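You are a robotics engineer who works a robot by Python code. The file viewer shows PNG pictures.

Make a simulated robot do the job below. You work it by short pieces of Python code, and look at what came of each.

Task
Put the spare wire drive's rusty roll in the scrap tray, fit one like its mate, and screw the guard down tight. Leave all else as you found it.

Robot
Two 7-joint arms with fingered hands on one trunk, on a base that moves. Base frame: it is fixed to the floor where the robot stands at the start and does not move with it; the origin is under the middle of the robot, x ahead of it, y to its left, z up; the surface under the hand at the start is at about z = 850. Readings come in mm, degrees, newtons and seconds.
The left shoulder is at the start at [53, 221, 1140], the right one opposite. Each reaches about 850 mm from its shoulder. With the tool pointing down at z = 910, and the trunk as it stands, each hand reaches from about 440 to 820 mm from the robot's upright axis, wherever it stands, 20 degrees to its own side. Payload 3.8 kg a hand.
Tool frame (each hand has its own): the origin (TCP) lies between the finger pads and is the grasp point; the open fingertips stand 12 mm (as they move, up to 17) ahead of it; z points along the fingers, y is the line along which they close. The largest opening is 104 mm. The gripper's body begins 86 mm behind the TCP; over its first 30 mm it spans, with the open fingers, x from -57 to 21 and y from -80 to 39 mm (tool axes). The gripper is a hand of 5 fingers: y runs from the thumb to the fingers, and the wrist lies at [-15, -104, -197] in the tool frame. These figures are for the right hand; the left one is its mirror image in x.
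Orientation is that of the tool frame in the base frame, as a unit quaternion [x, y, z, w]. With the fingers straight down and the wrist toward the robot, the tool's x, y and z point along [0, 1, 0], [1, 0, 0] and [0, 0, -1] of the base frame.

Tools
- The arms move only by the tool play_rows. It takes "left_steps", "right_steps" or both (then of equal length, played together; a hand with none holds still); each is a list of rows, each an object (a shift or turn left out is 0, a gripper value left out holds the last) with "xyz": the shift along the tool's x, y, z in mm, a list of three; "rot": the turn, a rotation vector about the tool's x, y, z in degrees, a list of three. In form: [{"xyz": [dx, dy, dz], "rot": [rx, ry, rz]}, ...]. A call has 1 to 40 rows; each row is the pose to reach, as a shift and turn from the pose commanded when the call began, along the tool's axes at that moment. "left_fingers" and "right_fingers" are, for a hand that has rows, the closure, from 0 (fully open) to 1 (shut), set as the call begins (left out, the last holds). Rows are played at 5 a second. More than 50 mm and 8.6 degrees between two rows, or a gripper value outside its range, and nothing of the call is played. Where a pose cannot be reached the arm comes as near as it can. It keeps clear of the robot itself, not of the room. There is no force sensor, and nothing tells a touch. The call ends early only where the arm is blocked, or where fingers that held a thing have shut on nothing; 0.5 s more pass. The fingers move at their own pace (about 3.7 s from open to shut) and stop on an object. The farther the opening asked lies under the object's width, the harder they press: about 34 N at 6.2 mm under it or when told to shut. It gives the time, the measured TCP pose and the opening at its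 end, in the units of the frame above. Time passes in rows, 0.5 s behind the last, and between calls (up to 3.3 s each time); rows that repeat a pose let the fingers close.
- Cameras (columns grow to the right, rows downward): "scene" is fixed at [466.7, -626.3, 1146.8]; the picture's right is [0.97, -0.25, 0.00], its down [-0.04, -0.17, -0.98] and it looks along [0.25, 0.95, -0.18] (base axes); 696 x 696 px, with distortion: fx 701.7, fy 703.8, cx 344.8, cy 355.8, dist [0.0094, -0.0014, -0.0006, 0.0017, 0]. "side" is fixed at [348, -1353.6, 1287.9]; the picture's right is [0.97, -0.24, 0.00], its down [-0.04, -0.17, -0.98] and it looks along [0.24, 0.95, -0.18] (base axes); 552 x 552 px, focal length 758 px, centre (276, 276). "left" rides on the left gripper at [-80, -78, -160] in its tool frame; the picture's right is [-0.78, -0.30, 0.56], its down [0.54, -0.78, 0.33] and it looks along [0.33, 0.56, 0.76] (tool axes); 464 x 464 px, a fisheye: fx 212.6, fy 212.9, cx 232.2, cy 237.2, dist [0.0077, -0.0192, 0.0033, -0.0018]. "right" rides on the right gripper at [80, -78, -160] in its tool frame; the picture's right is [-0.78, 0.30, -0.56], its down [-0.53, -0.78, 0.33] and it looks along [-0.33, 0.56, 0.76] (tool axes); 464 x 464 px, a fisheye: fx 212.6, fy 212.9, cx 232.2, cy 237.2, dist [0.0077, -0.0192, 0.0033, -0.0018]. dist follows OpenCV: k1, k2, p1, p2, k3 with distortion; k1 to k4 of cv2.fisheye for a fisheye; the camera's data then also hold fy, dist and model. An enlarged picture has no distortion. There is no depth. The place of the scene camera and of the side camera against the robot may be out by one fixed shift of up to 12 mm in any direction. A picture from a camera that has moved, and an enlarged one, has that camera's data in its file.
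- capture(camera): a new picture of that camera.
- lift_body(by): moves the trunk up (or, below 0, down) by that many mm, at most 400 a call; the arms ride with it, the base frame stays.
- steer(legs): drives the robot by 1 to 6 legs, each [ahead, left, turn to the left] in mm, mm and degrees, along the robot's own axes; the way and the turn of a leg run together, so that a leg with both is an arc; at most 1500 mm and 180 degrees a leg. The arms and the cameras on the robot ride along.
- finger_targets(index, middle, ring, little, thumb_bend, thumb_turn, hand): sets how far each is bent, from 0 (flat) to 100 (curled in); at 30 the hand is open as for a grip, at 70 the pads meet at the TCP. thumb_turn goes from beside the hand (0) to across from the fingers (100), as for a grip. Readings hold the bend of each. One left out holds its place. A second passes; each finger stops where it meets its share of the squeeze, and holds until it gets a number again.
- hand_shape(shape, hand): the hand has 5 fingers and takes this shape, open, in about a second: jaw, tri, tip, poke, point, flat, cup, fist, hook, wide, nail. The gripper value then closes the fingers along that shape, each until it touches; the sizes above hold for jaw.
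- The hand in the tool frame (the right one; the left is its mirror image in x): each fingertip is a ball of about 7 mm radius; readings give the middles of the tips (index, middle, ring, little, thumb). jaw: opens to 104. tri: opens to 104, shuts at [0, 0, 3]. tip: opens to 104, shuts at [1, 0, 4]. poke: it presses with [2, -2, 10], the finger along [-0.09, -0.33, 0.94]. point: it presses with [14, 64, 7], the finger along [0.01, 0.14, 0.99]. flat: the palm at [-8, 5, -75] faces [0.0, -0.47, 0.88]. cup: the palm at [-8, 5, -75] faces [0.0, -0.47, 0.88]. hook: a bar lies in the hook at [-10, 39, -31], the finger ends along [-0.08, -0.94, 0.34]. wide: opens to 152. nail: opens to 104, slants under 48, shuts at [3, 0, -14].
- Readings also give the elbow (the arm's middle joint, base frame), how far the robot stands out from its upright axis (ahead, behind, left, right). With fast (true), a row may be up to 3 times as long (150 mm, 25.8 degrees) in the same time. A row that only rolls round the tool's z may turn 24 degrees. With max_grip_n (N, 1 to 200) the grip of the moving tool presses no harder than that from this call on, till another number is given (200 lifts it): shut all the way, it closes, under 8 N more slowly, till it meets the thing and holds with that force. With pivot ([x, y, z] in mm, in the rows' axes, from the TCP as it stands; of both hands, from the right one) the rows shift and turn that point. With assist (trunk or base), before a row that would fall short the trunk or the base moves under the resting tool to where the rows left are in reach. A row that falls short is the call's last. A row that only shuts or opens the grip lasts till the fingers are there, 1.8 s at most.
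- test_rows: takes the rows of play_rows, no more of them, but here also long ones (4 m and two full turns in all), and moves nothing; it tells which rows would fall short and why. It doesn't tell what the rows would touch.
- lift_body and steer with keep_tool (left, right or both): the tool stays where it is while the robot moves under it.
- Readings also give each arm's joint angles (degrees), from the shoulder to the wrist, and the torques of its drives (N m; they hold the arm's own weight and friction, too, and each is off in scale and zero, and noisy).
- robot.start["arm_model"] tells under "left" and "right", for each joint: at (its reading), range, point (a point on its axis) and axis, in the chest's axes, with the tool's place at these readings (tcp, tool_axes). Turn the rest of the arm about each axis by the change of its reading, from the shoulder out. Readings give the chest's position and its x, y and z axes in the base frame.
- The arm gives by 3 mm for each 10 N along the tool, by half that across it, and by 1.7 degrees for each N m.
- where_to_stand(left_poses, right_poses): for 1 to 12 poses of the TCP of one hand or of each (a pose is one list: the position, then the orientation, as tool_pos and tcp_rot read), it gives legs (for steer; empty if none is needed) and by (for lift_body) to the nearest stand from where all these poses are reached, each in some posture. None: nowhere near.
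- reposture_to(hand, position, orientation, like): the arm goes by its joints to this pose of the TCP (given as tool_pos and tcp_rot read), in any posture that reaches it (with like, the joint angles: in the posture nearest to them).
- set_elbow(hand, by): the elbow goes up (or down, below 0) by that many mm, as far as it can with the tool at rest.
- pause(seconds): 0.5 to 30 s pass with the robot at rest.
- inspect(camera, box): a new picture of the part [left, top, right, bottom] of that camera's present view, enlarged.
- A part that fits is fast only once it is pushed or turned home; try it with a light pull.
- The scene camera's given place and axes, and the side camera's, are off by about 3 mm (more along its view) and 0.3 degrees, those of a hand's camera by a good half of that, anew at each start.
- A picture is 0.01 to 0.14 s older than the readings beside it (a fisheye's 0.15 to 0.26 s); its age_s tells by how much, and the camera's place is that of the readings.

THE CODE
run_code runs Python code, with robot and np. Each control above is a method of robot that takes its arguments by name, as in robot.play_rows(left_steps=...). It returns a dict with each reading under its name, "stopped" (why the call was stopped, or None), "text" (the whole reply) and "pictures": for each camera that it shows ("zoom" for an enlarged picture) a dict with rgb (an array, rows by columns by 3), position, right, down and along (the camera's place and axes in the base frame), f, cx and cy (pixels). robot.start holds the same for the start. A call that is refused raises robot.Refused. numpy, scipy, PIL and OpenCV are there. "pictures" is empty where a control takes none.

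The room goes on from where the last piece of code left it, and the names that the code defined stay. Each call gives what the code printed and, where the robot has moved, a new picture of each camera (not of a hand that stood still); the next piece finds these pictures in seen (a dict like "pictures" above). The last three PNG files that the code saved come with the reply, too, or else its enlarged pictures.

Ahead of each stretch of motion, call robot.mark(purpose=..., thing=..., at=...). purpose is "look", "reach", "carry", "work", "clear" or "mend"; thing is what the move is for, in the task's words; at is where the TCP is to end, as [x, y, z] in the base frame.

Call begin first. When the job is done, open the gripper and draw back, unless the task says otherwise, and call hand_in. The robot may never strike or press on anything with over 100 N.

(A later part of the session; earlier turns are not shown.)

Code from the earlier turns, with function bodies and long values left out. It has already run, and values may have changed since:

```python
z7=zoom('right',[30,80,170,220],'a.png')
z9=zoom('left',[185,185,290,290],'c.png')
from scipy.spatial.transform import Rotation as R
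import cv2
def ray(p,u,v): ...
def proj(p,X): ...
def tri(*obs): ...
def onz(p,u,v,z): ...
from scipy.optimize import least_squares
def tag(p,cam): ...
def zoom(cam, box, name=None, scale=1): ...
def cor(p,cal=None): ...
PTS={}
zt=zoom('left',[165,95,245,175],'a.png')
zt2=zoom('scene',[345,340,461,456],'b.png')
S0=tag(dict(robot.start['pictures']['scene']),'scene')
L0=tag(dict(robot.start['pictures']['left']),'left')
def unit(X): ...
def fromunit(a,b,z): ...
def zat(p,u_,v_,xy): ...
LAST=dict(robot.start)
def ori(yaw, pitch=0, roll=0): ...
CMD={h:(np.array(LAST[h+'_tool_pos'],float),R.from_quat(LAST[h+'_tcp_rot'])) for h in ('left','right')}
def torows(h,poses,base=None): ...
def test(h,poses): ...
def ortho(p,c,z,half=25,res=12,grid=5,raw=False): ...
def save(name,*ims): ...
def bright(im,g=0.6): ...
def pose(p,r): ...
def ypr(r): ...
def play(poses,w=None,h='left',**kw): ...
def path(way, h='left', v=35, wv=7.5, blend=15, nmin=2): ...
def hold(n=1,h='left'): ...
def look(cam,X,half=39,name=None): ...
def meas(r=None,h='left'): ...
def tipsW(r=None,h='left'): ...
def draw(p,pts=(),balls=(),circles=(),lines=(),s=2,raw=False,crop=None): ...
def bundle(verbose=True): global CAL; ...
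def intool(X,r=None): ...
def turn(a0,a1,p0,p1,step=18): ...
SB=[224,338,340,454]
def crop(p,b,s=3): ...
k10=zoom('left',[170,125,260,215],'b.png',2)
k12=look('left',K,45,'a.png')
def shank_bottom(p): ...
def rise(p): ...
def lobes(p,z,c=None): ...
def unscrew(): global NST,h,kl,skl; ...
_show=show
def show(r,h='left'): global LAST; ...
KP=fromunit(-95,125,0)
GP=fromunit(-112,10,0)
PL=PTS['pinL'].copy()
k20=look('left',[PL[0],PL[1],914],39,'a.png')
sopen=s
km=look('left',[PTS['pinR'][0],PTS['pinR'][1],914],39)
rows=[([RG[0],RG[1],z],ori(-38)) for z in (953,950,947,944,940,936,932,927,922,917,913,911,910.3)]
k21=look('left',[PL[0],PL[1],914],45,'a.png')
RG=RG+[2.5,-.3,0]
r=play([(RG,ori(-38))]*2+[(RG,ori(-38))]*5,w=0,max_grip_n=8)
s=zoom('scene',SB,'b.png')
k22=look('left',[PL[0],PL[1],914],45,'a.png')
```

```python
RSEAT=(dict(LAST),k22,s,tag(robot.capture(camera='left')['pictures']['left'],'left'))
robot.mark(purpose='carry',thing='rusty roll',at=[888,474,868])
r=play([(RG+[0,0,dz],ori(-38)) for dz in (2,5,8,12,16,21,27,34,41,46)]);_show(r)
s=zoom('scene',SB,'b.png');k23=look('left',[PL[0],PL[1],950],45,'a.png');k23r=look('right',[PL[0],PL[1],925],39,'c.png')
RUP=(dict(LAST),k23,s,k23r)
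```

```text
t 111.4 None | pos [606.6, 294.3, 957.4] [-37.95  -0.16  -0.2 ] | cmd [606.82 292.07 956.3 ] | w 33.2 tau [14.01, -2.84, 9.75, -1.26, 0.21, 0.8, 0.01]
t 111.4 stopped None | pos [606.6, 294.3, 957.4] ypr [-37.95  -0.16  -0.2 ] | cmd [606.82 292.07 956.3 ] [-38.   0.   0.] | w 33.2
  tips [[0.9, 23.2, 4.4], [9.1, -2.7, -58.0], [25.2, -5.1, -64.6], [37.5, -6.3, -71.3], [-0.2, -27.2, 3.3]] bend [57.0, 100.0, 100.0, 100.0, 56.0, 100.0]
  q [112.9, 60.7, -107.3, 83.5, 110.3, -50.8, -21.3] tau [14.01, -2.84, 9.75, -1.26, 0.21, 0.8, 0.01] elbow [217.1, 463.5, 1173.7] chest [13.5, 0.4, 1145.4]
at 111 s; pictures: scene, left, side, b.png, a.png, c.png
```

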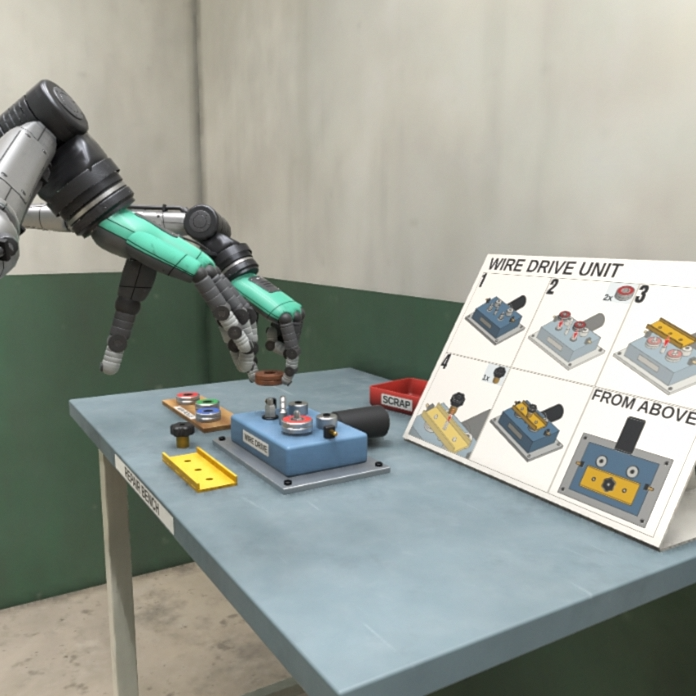

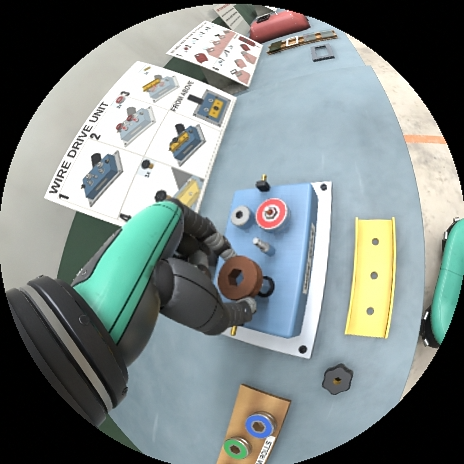

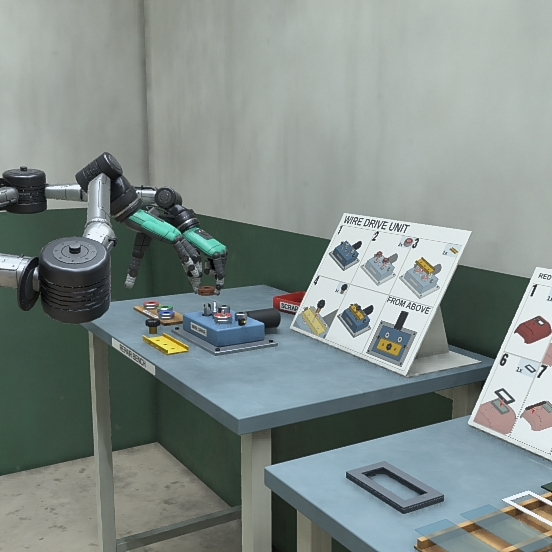

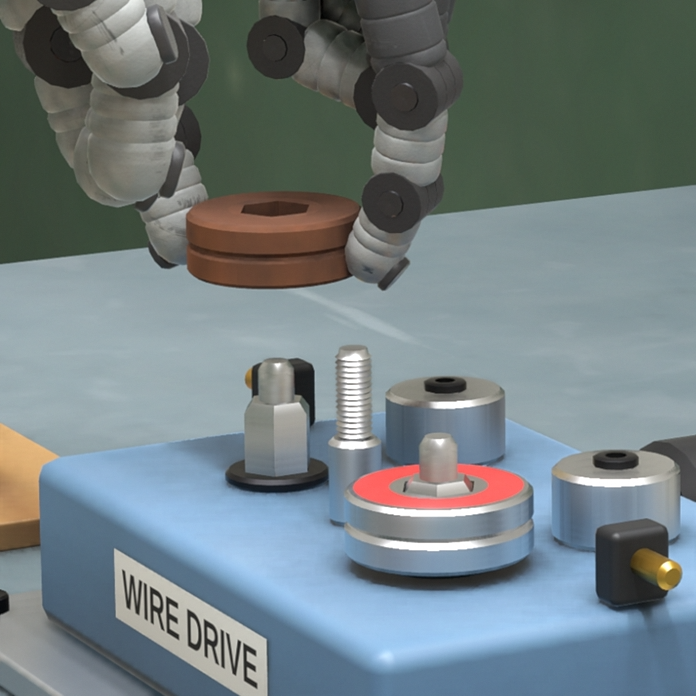

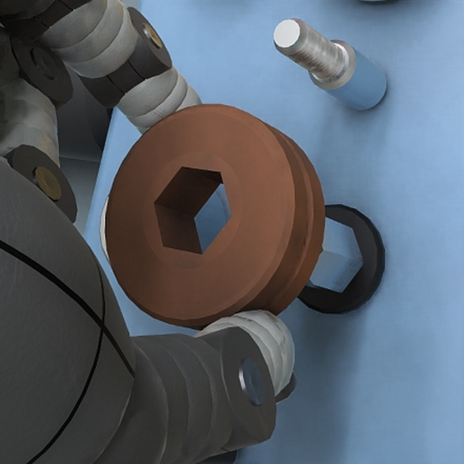

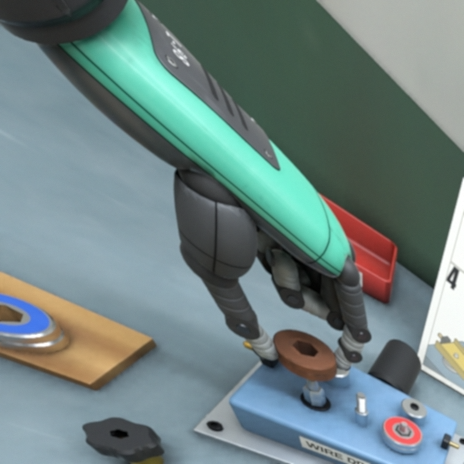

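```python
X,e=tri((cor(zt),199,358),(cor(zt2),151,277));print(X,e)
rim=np.array([onz(cor(zt),*uv,X[2]) for uv in [(199,360),(119,333),(231,154),(322,157)]]);print(rim,rim.mean(0))
print('board base corner',onz(cor(zt),355,86,852))
print('board BL',tri((cor(zt2),346,580),(cor(z7),364,315)))
TR=rim.mean(0)
D=np.array([192,80,0.])
t=test('left',[([TR[0]-D[0],TR[1]-D[1],935],ori(-15)),([TR[0]-D[0]+6,TR[1]-D[1],864],ori(-15))]);print(t['text'])
zz=zoom('side',[0,200,352,552],'a.png')
zz=zoom('right',[20,280,200,460],'b.png')
save('c.png',robot.capture(camera='right')['pictures']['right']['rgb'])
```

```text
[810.56 512.04 883.68] [0.13 0.13]
[[809.18 512.55 883.68]
 [905.2  562.93 883.68]
 [972.4  439.22 883.68]
 [880.49 390.93 883.68]] [891.82 476.41 883.68]
board base corner [984.73 350.17 852.  ]
board BL (array([796.43, 289.65, 860.75]), array([4.03, 4.03]))
every row is in reach
left fingertips at the last pose, as now bent (base frame): [[728.0, 391.0, 861.0], [705.0, 406.0, 923.0], [707.0, 422.0, 930.0], [709.0, 434.0, 936.0], [679.0, 404.0, 862.0]]
at 111 s; pictures: scene, side, a.png, b.png, c.png
```

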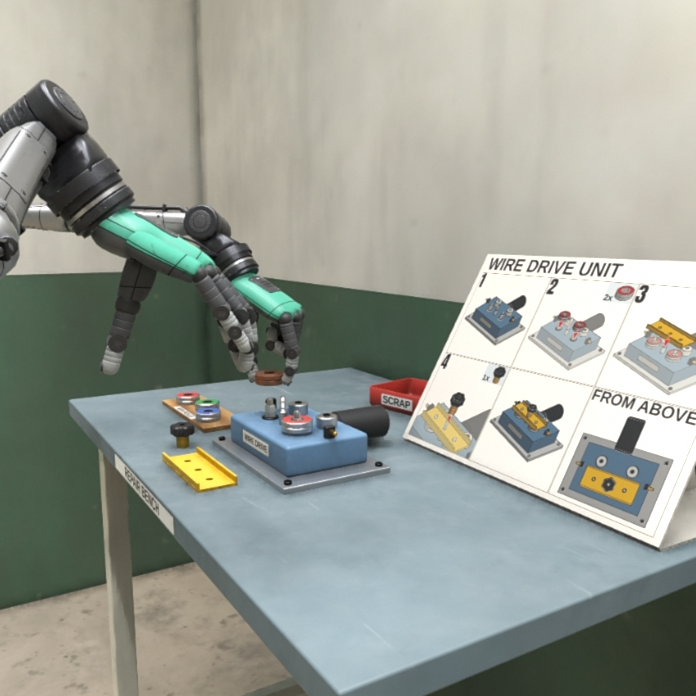

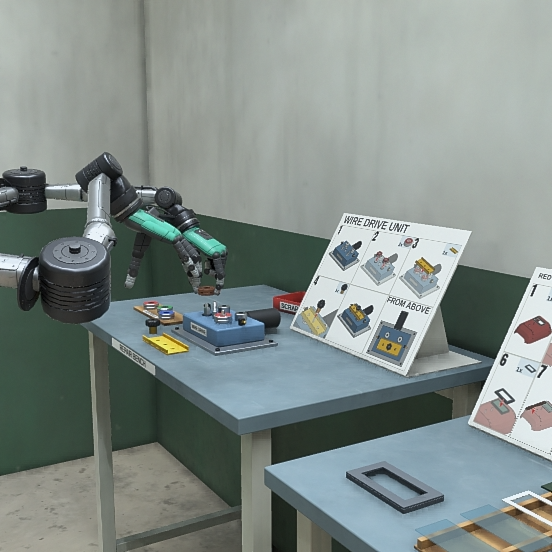

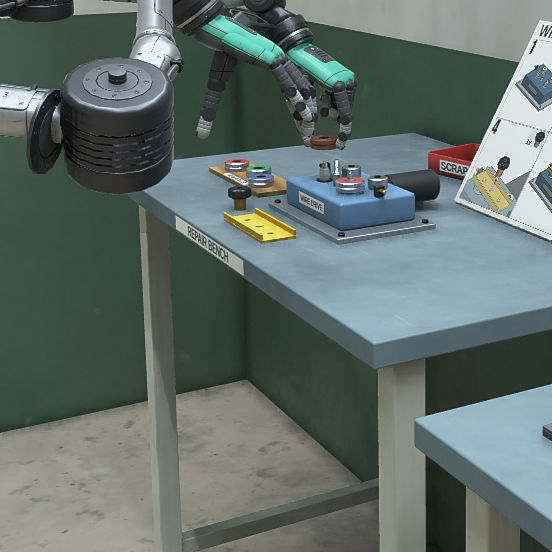

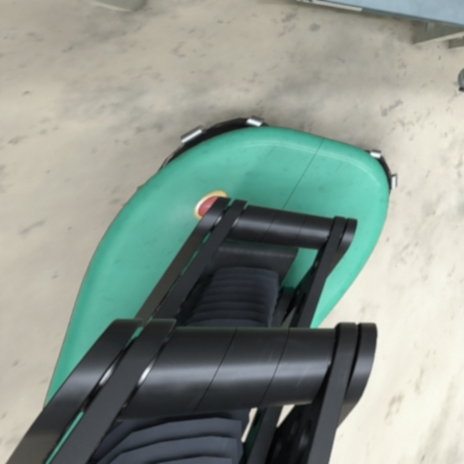

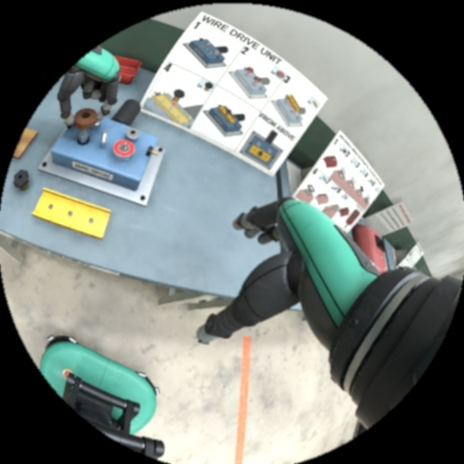

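```python
for uv in [(240,365),(285,222),(318,150)]:
    o,d=ray(cor(zz),*uv);print(o+d*(0-o[1])/d[1])
# earlier left view at yaw 104 saw the same bar
Lp=dict(L0);Lp.update({k:k12[k] for k in('position','right','down','along')})
print(tri((cor(Lp),152,401),(cor(zz),240,365)),tri((cor(Lp),200,393),(cor(zz),285,222)))
```

```text
[121.15  -0.   701.67]
[132.01   0.   429.54]
[213.88   0.   271.54]
(array([128.47,   2.95, 714.74]), array([0.38, 0.38])) (array([173.09,  11.13, 542.91]), array([3.55, 3.55]))
at 111 s; pictures: none, as the robot has not moved
```

```python
robot.mark(purpose='carry',thing='rusty roll',at=[TR[0],TR[1],866])
r=play(path([([TR[0]-D[0],TR[1]-D[1],935],ori(-15))],v=30));_show(r)
b0=np.array(r['robot x, y, heading']);m0=meas()
r=robot.steer(legs=[[192,79.3,0]]);print(r['text'])
def ride(b0,b1):
    Rz=R.from_euler('z',b1[2]-b0[2],degrees=True)
    for h_ in CMD:
        p,q=CMD[h_];CMD[h_]=(Rz.apply(p-[b0[0],b0[1],0])+[b1[0],b1[1],0],Rz*q)
ride(b0,np.array(r['robot x, y, heading']));_show(r)
k24=look('left',[TR[0],TR[1],875],90,'a.png');s=look('scene',[TR[0],TR[1],900],70,'b.png')
save('c.png',ortho(tag(robot.capture(camera='left')['pictures']['left'],'left'),meas()[0],883.7,100,3.5,10))
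```

```text
t 113.3 None | pos [699.8, 398.0, 933.7] [-15.11   0.14  -0.18] | cmd [699.82 396.41 935.  ] | w 33.2 tau [16.53, -1.62, 7.31, -1.91, 0.18, 0.9, -0.02]
t 113.3 stopped None | pos [699.8, 398.0, 933.7] ypr [-15.11   0.14  -0.18] | cmd [699.82 396.41 935.  ] [-15.   0.   0.] | w 33.2
  tips [[0.9, 23.2, 4.4], [9.1, -2.7, -58.0], [26.3, -4.1, -64.6], [37.5, -6.3, -71.3], [-0.7, -26.9, 3.3]] bend [57.0, 100.0, 100.0, 100.0, 56.0, 100.0]
  q [105.5, 46.0, -107.2, 47.6, 113.6, -49.1, -19.7] tau [16.53, -1.62, 7.31, -1.91, 0.18, 0.9, -0.02] elbow [274.5, 413.5, 1158.0] chest [13.5, 0.5, 1145.8]
time: 115.6
left_tool_pos: [882.6, 471.5, 933.4]
left_tcp_rot: [0.796, 0.606, 0.0, -0.001]
left_gripper_width: 33.8
left_shape: tip
left_bend: [57.0, 100.0, 100.0, 100.0, 55.0, 100.0]
left_fingertips: [[0.9, 23.2, 4.4], [9.1, -2.7, -58.0], [26.3, -4.1, -64.6], [37.5, -6.3, -71.3], [-0.3, -26.1, 2.7]]
left_joint angles: [105.5, 46.1, -107.2, 47.8, 113.5, -49.0, -19.6]
left_joint torques: [17.25, -0.8, 6.91, -1.68, 0.09, 0.96, 0.03]
left_elbow: [459.3, 492.6, 1157.6]
right_tool_pos: [662.8, 93.0, 1031.8]
right_tcp_rot: [0.709, 0.705, 0.001, 0.0]
right_gripper_width: 103.7
right_shape: jaw
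right_bend: [30.0, 30.0, 30.0, 30.0, 30.0, 97.0]
right_fingertips: [[5.6, 58.2, 2.9], [-10.7, 59.0, 3.8], [-28.2, 58.5, -0.3], [-42.7, 57.1, -18.5], [-0.1, -59.3, 1.8]]
right_joint angles: [87.6, 20.2, -64.6, 110.6, -131.5, 107.3, -106.6]
right_joint torques: [15.44, 0.54, 4.8, 0.49, -0.41, -0.57, -0.19]
right_elbow: [515.2, -219.2, 1098.4]
trunk travel left (down, up): [-219.0, 238.0]
robot x, y, heading: [185.5, 75.8, -0.5]
stands out: [744.0, 365.0, 484.0, 360.0]
chest position: [195.4, 79.3, 1145.3]
chest axes: [[0.9891, -0.0046, -0.1475], [0.0048, 1.0, 0.0007], [0.1475, -0.0014, 0.9891]]
t 115.6 stopped None | pos [882.6, 471.5, 933.4] ypr [-15.44   0.09   0.07] | cmd [888.5  463.45 935.  ] [-15.7   0.    0. ] | w 33.8
  tips [[0.9, 23.2, 4.4], [9.1, -2.7, -58.0], [26.3, -4.1, -64.6], [37.5, -6.3, -71.3], [-0.3, -26.1, 2.7]] bend [57.0, 100.0, 100.0, 100.0, 55.0, 100.0]
  q [105.5, 46.1, -107.2, 47.8, 113.5, -49.0, -19.6] tau [17.25, -0.8, 6.91, -1.68, 0.09, 0.96, 0.03] elbow [459.3, 492.6, 1157.6] chest [195.4, 79.3, 1145.3]
at 116 s; pictures: scene, right, left, side, a.png, b.png, c.png
```

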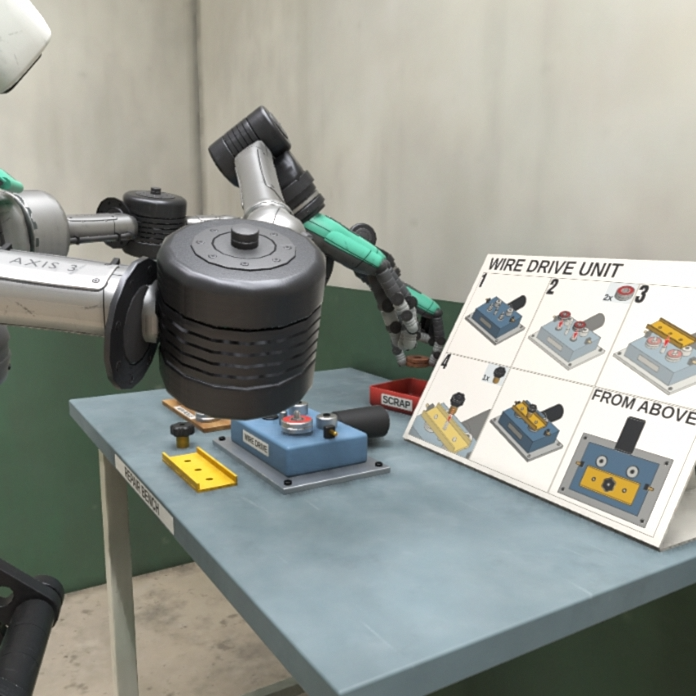

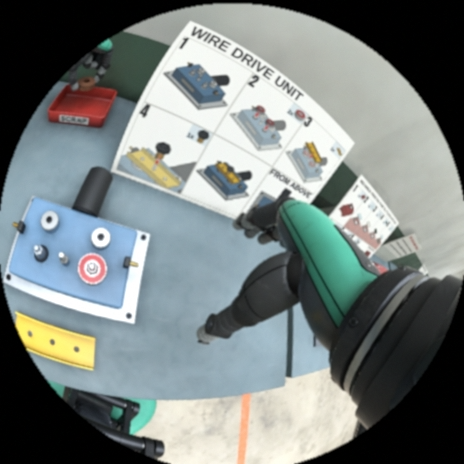

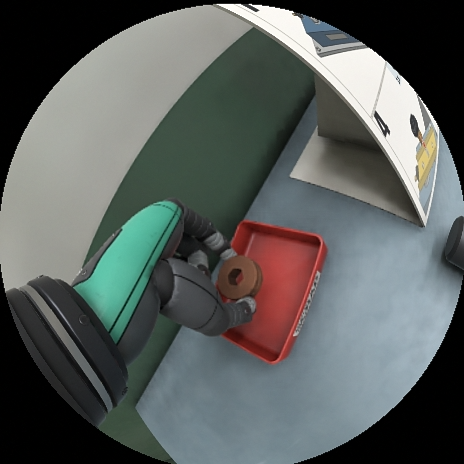

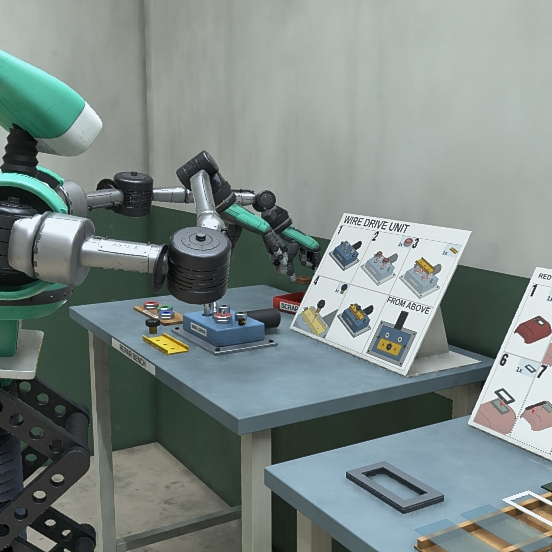

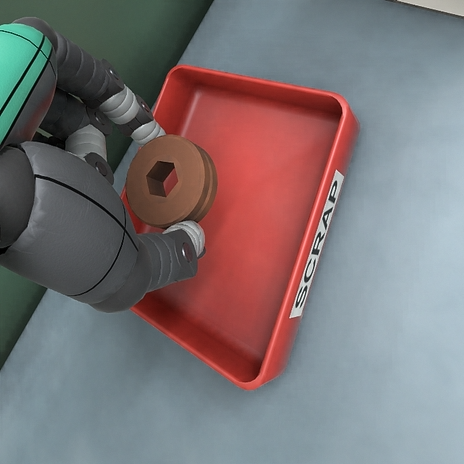

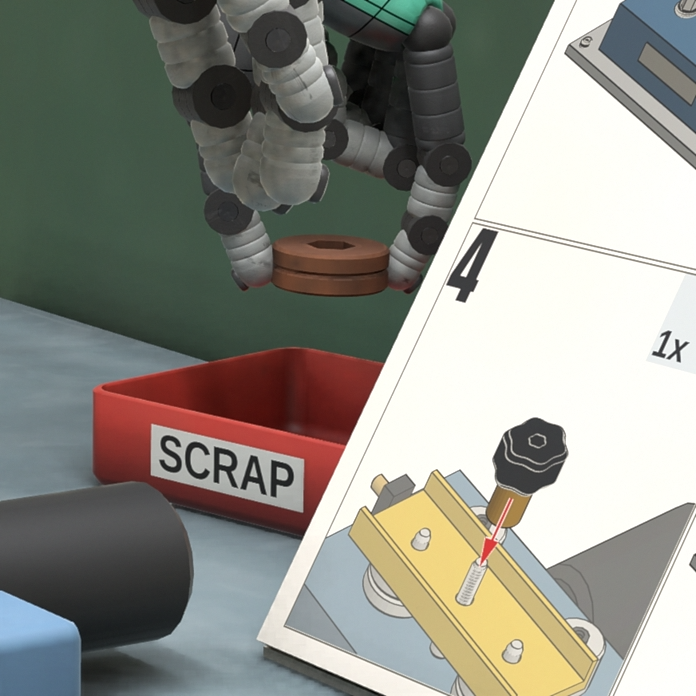

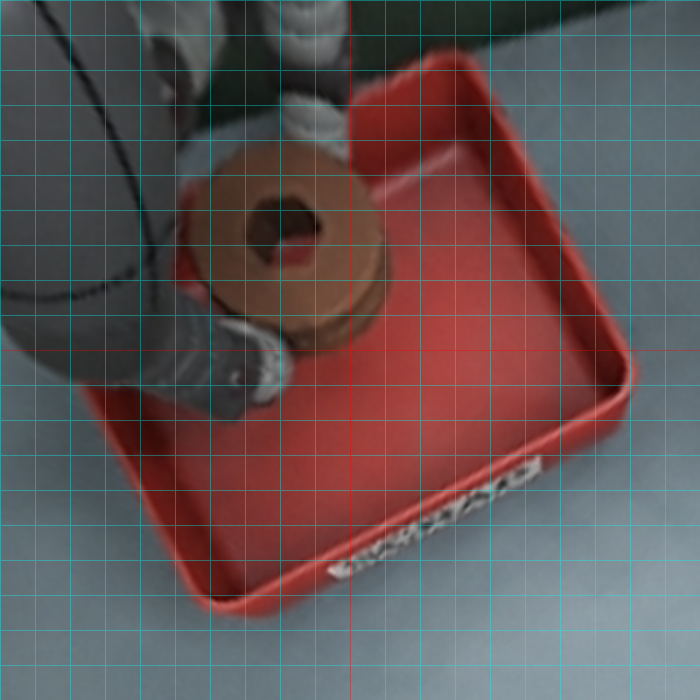

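```python
CMD['left']=(np.array([882.6,470.5,935.]),ori(-15.35))
TP=np.array([888.,476.,865.5])
ps=path([([TP[0],TP[1],905],ori(-16)),(TP,ori(-16))],v=15,blend=10)
t=test('left',ps);print(t['text']);assert 'every row' in t['text']
r=play(ps);_show(r)
k25=look('left',TP,70,'c.png')
robot.mark(purpose='clear',thing='rusty roll',at=[TP[0],TP[1],930])
r=play(hold(1),w=49);_show(r)
k25=look('left',TP,70,'a.png');s=look('scene',[TR[0],TR[1],900],70,'b.png')
```

```text
every row is in reach
left fingertips at the last pose, as now bent (base frame): [[911.0, 471.0, 860.0], [889.0, 487.0, 922.0], [893.0, 503.0, 929.0], [894.0, 515.0, 935.0], [864.0, 485.0, 861.0]]
t 117.3 None | pos [889.1, 478.4, 865.7] [-15.85  -0.02  -0.16] | cmd [888.  476.  865.5] | w 34.1 tau [14.07, -0.36, 5.22, -0.89, 0.12, 0.29, -0.04]
t 117.3 stopped None | pos [889.1, 478.4, 865.7] ypr [-15.85  -0.02  -0.16] | cmd [888.  476.  865.5] [-16.   0.   0.] | w 34.1
  tips [[0.9, 23.2, 4.4], [9.1, -2.7, -58.0], [26.3, -4.1, -64.6], [37.5, -6.3, -71.3], [-0.3, -26.1, 2.7]] bend [57.0, 100.0, 100.0, 100.0, 55.0, 100.0]
  q [95.5, 42.5, -102.5, 39.9, 115.9, -44.6, -26.8] tau [14.07, -0.36, 5.22, -0.89, 0.12, 0.29, -0.04] elbow [472.3, 473.4, 1121.0] chest [196.2, 79.0, 1145.2]
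t 118.8 None | pos [889.3, 477.3, 865.4] [-15.85   0.07  -0.09] | cmd [888.  476.  865.5] | w 52.1 tau [14.89, -0.62, 5.08, -1.07, 0.12, 0.33, 0.01]
t 118.8 stopped None | pos [889.3, 477.3, 865.4] ypr [-15.85   0.07  -0.09] | cmd [888.  476.  865.5] [-16.   0.   0.] | w 52.1
  tips [[0.0, 32.9, 4.6], [9.4, -3.9, -47.6], [24.6, -7.3, -55.3], [35.8, -8.5, -61.6], [-0.1, -33.8, 3.6]] bend [49.0, 93.0, 96.0, 97.0, 50.0, 100.0]
  q [95.4, 42.3, -102.4, 39.6, 116.0, -44.8, -27.0] tau [14.89, -0.62, 5.08, -1.07, 0.12, 0.33, 0.01] elbow [472.6, 474.0, 1120.7] chest [196.3, 79.0, 1145.1]
at 119 s; pictures: scene, left, side, c.png, a.png, b.png
```

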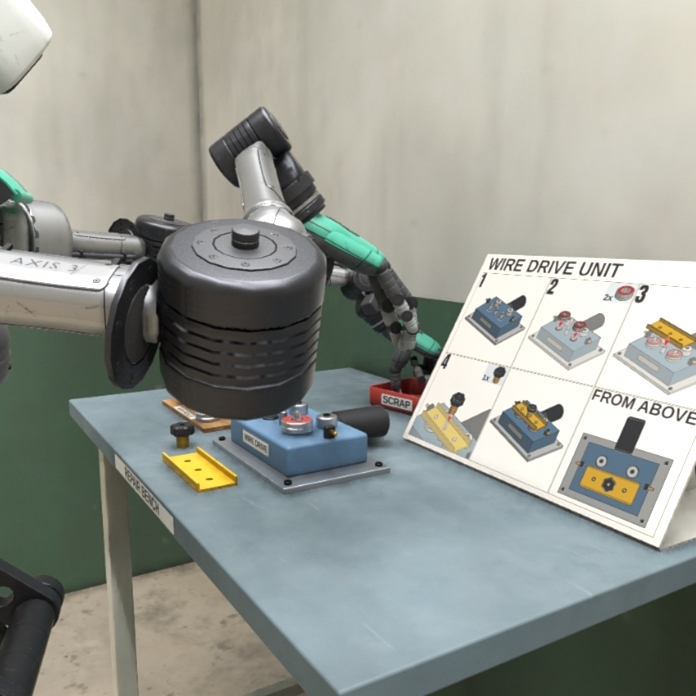

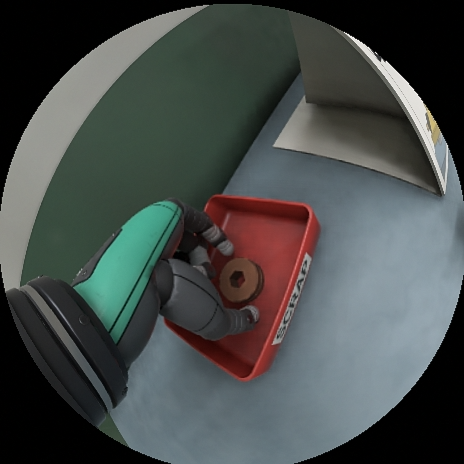

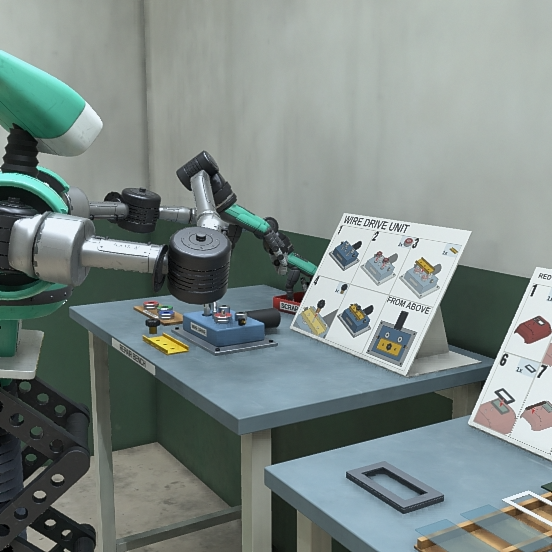

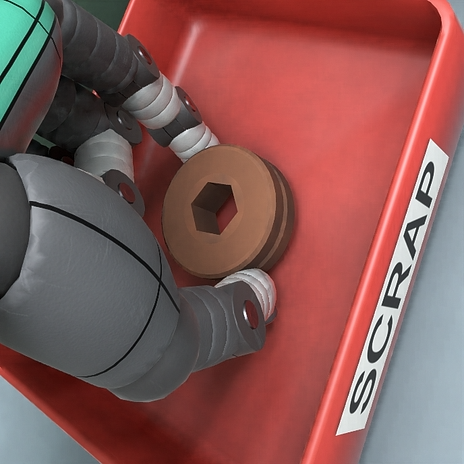

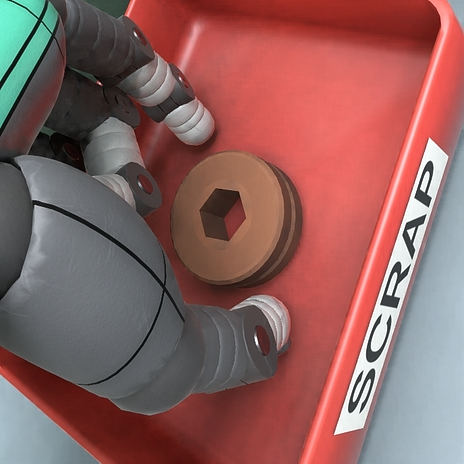

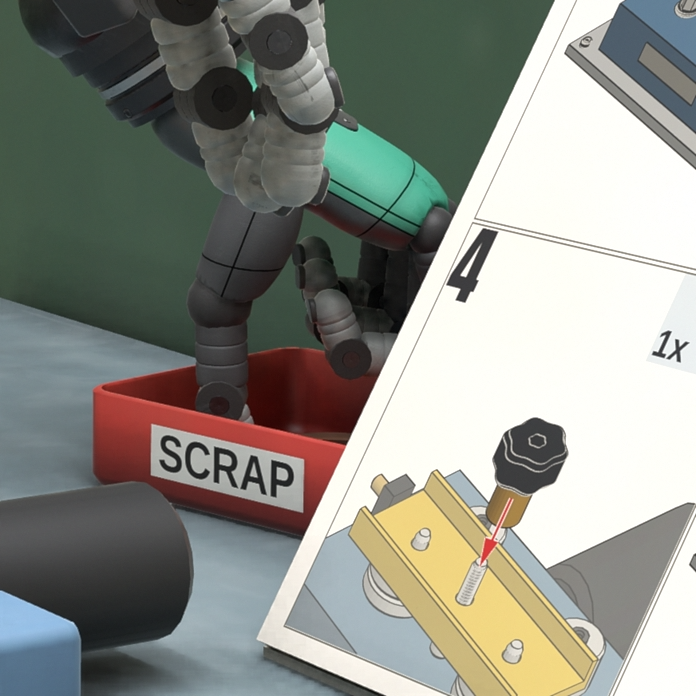

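```python
print('wall foot',onz(cor(S0),0,608,0),onz(cor(S0),190,562,0))
RED=PTS['red'].copy()
robot.mark(purpose='reach',thing='new red roll',at=[RED[0],RED[1],869])
ps=path([([TP[0],TP[1],925],ori(-16)),([RED[0]+184,RED[1]+75,915],ori(-34))],v=32,blend=20)
t=test('left',ps);print(t['text']);assert 'every row' in t['text']
print([p for p,_ in ps[:6]])
r=play(ps,w=53);m0=meas();c0=CMD['left']
r=robot.steer(legs=[[-189,-79.5,0.3]]);print(r['robot x, y, heading'],r['right_tool_pos'],r['chest position'],r['chest axes'])
LAST=r;m1=meas()
CMD['left']=(m1[0]+(c0[0]-m0[0])*[.5,.5,1],ori(ypr(m1[1])[0]));_show(r)
k26=look('left',RED,39,'a.png');s=look('scene',RED+[0,0,15],58,'b.png')
save('c.png',ortho(k26,RED,872.6,24,16))
```

```text
wall foot [ -72.74 1590.5     0.  ] [ 512.38 1756.      0.  ]
every row is in reach
left fingertips at the last pose, as now bent (base frame): [[715.0, 635.0, 910.0], [689.0, 663.0, 963.0], [696.0, 678.0, 971.0], [701.0, 687.0, 977.0], [659.0, 672.0, 912.0]]
[array([888.  , 476.  , 875.41]), array([888.  , 476.  , 895.24]), array([884.23, 479.26, 919.8 ]), array([865.55, 495.44, 923.89]), array([843.08, 514.89, 922.78]), array([820.62, 534.35, 921.67])]
t 121.9 None | pos [687.3, 650.5, 914.3] [-33.95   0.26   0.01] | cmd [685.82 651.07 915.  ] | w 52.4 tau [9.23, -1.11, 8.43, -0.78, 0.44, 0.34, -0.08]
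[-11.5, -5.3, -0.2] [472.4, 15.2, 1028.5] [5.9, -1.2, 1145.8] [[0.9884, -0.0012, -0.1517], [0.001, 1.0, -0.0011], [0.1517, 0.0009, 0.9884]]
t 123.6 stopped None | pos [493.9, 571.7, 912.3] ypr [-33.69   0.36  -0.19] | cmd [493.16 571.99 913.  ] [-33.69   0.     0.  ] | w 52.4
  tips [[0.4, 33.6, 4.4], [9.5, -4.3, -47.1], [24.6, -7.3, -55.3], [35.8, -8.5, -61.6], [0.4, -35.1, 2.3]] bend [49.0, 93.0, 95.0, 96.0, 50.0, 100.0]
  q [101.0, 81.2, -98.2, 61.6, 125.1, -64.9, -62.0] tau [9.46, -0.64, 8.23, -0.84, 0.51, 0.26, 0.02] elbow [116.8, 502.7, 1140.2] chest [5.9, -1.2, 1145.8]
at 124 s; pictures: scene, right, left, side, a.png, b.png, c.png
```

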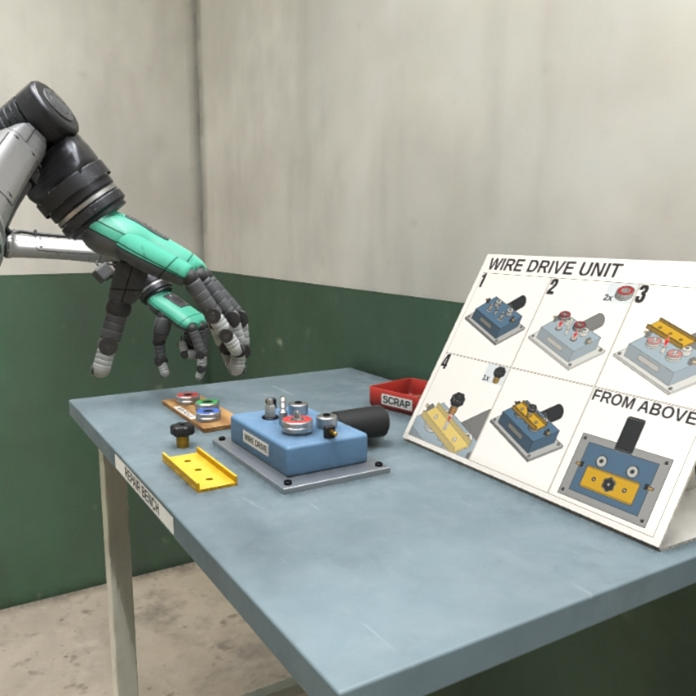

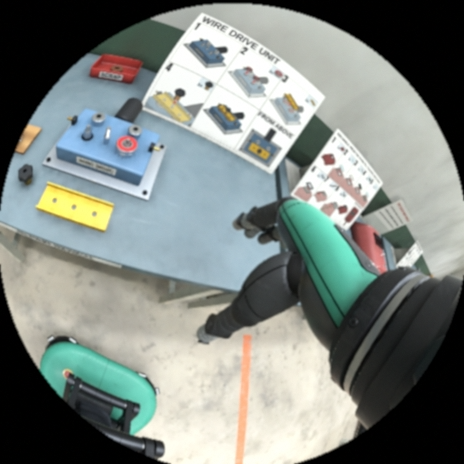

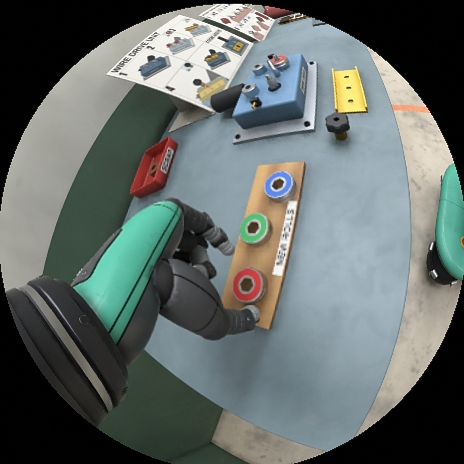

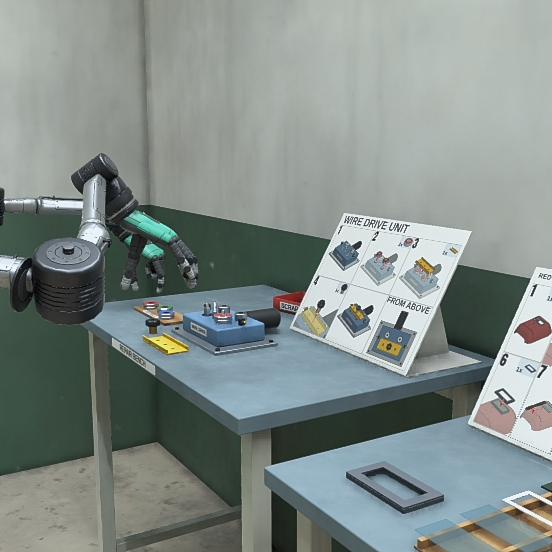

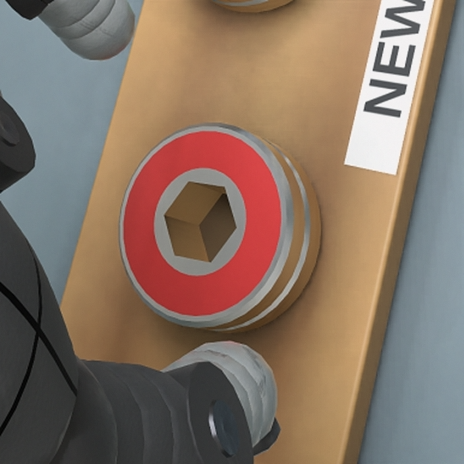

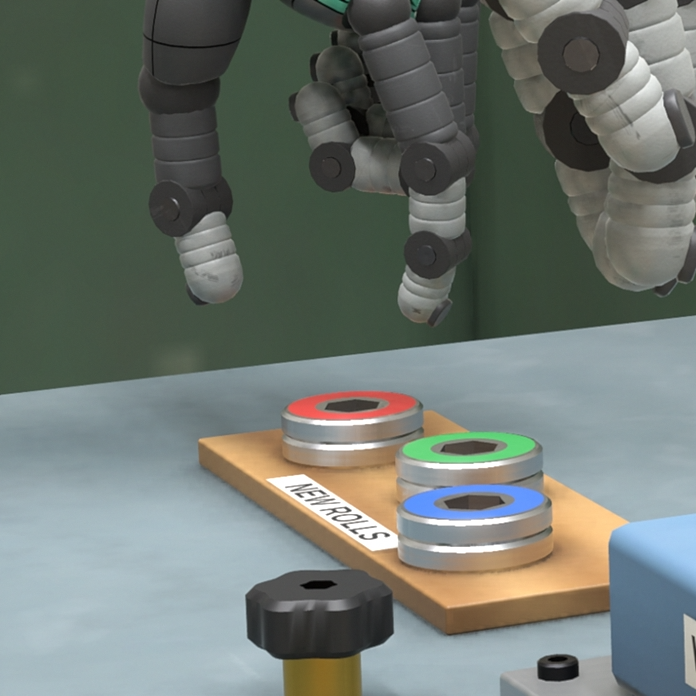

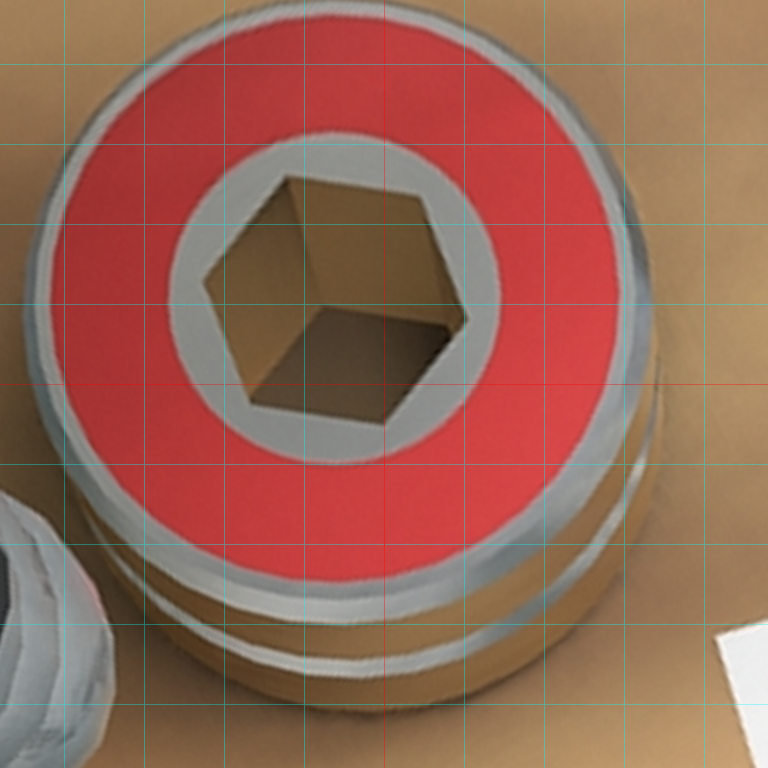

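```python
rc=robot.capture(camera='left');print(rc.keys());print(rc['text'][:600])
from skimage import measure
```

```text
dict_keys(['stopped', 'text', 'taken', 'pictures'])
taken
Traceback (most recent call last):
  File "code39", line 3, in <module>
    from skimage import measure
ModuleNotFoundError: No module named 'skimage'
at 124 s; pictures: none, as the robot has not moved
```

```python
def ringpts(p,X,rad=24):
    im=np.asarray(p['rgb']).astype(np.float32);S=4
    f=(im[...,0]-im[...,1])/(im[...,0]+im[...,1]+10)-0.8*np.abs(im[...,1]-im[...,2])/(im[...,0]+im[...,1]+10)
    f=cv2.resize(cv2.GaussianBlur(f,(0,0),.7),None,fx=S,fy=S,interpolation=cv2.INTER_CUBIC)
    th=np.linspace(0,2*np.pi,40);M=np.zeros(f.shape,np.uint8)
    P=np.vstack([proj(cor(p),np.array(X)+[0,0,dz]+rad*np.stack([np.cos(th),np.sin(th),0*th],1)) for dz in(-3,3)])
    cv2.fillConvexPoly(M,cv2.convexHull(((P+.5)*S).astype(np.int32)),1)
    hi=np.percentile(f[M>0],92);m=((f>hi*.45)&(M>0)).astype(np.uint8)
    cs,_=cv2.findContours(m,cv2.RETR_LIST,cv2.CHAIN_APPROX_NONE)
    return (np.vstack([c[:,0] for c in cs if len(c)>200])[::6]+.5)/S-.5
def backz(q,uv,z,n=None):
    d=q['along']+np.outer((uv[:,0]-q['cx'])/q['f'],q['right'])+np.outer((uv[:,1]-q['cy'])/q['f'],q['down'])
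    return q['position']+d*((z-q['position'][2])/d[:,2])[:,None]
def ringfit(p,X,q=None):
    uv=ringpts(p,X);P=backz(q or cor(p),uv,X[2])[:,:2];c=(P.max(0)+P.min(0))/2
    def f(x):
        d=np.hypot(*(P-x[:2]).T);return np.where(d>14.3,d-x[2],d-x[3])
    s=least_squares(f,[c[0],c[1],18,10.5],loss='cauchy',f_scale=.2)
    return np.array([s.x[0],s.x[1],X[2]]),s.x[2],s.x[3],np.median(np.abs(s.fun))
def toolfrom(p):
    # tool pose (as read) from a left-camera picture's data
    A=np.stack([p['right'],p['down'],p['along']],1);A0=np.stack([z9['right'],z9['down'],z9['along']],1)
    Rr=R.from_matrix(A@A0.T);return p['position']+Rr.apply(np.array([387.9,452.3,998.6])-z9['position']),Rr*ori(0)
k27=look('left',RED,39,'a.png');s=look('scene',RED+[0,0,15],58)
print(k26['position'],k27['position']);tp=toolfrom(k27);print(tp[0],ypr(tp[1]))
print(ringfit(k26,[RED[0]+3,RED[1]+2,872.6]));print(ringfit(k27,[RED[0]+2,RED[1]+1,872.6]));print('scene',ringfit(s,[RED[0],RED[1],872.8]));print('k10',ringfit(k10,[RED[0],RED[1],872.8]))
print('mate',ringfit(km,[626.85,214.63,915]),ringfit(sopen,[626.85,214.63,915]))
T=tp[0]+tp[1].apply(np.array(LAST['left_fingertips']))
save('b.png',draw(s,[RED],[(T[0],7),(T[4],7)],crop=(120,150,520,500)))
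```

```text
[ 387.3  549.  1074.7] [ 387.3  549.  1074.7]
[494.07 571.79 914.72] [-33.53   0.32  -0.11]
(array([507.19, 579.18, 872.6 ]), np.float64(17.71811434619414), np.float64(10.373435644319663), np.float64(0.028583709294114357))
(array([507.19, 579.18, 872.6 ]), np.float64(17.717979377540022), np.float64(10.373379697830392), np.float64(0.027820286276902806))
scene (array([501.75, 577.4 , 872.8 ]), np.float64(18.024505771963362), np.float64(10.368317213455757), np.float64(0.1269722967338751))
k10 (array([500.61, 577.71, 872.8 ]), np.float64(18.01638606558742), np.float64(10.47568330496872), np.float64(0.05211307047806368))
mate (array([628.42, 215.35, 915.  ]), np.float64(18.09153377649086), np.float64(10.636678659986865), np.float64(0.026102811032587603)) (array([626.9 , 215.17, 915.  ]), np.float64(18.05457006946968), np.float64(10.347360976196644), np.float64(0.10575967584859924))
at 124 s; pictures: a.png, b.png
```

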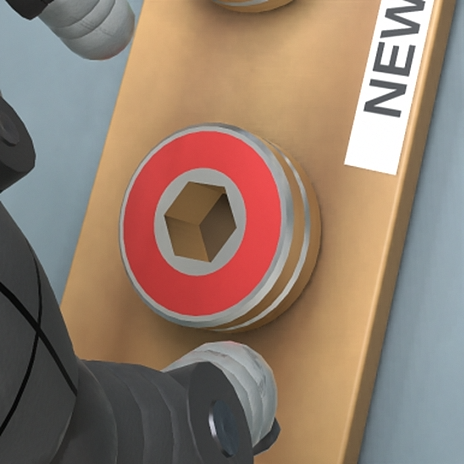

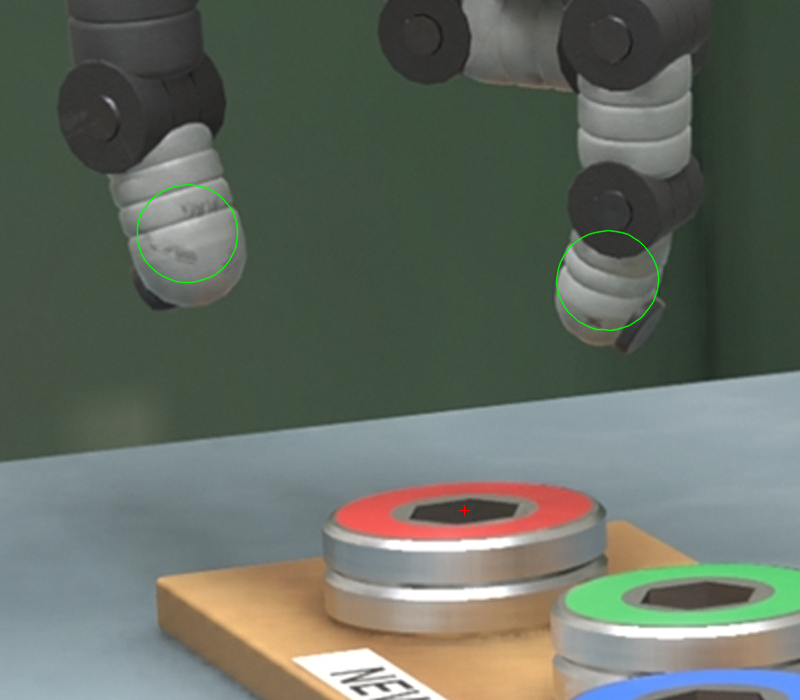

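```python
CMD['left']=(np.array([492.5,572,915.]),ori(-33.7))
r=play(path([([502,577.4,888],ori(-33.7))],v=10));_show(r);print(r['robot x, y, heading'],r['right_tool_pos'])
k27=look('left',RED,39,'a.png');s=look('scene',RED+[0,0,15],58)
tp=toolfrom(k27);print(tp[0],ypr(tp[1]))
print(ringfit(k27,[RED[0],RED[1]+1,872.6]))
T=tipsW()
save('b.png',draw(s,[RED],[(T[0],7),(T[4],7)],crop=(150,200,550,550)))
print('ref: rusty roll top centre in tool',intool(onz(cor(k22),224,219,915),RSEAT[0]),intool(onz(cor(k22),189,208,925.9),RSEAT[0]))
```

```text
t 125.0 None | pos [500.9, 576.9, 886.7] [-33.69   0.26   0.01] | cmd [502.  577.4 888. ] | w 52.4 tau [9.2, -0.2, 7.73, -0.81, 0.56, 0.44, -0.03]
t 125.0 stopped None | pos [500.9, 576.9, 886.7] ypr [-33.69   0.26   0.01] | cmd [502.  577.4 888. ] [-33.7   0.    0. ] | w 52.4
  tips [[0.4, 33.6, 4.4], [9.5, -4.3, -47.1], [24.6, -7.3, -55.3], [35.8, -8.5, -61.6], [0.4, -35.1, 2.3]] bend [49.0, 93.0, 95.0, 96.0, 50.0, 100.0]
  q [96.6, 77.5, -98.4, 55.8, 129.2, -63.0, -66.5] tau [9.2, -0.2, 7.73, -0.81, 0.56, 0.44, -0.03] elbow [133.6, 498.7, 1131.7] chest [1.9, -2.4, 1145.7]
[-11.6, -5.2, -0.2] [468.6, 15.1, 1030.4]
[500.47 577.68 888.92] [-33.63   0.3    0.1 ]
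(array([503.01, 579.32, 872.6 ]), np.float64(17.99927392406921), np.float64(10.50608030485401), np.float64(0.019451285851200595))
ref: rusty roll top centre in tool [-0.55 -0.15 -4.1 ] [ -0.45  -0.31 -15.  ]
at 125 s; pictures: scene, left, side, a.png, b.png
```

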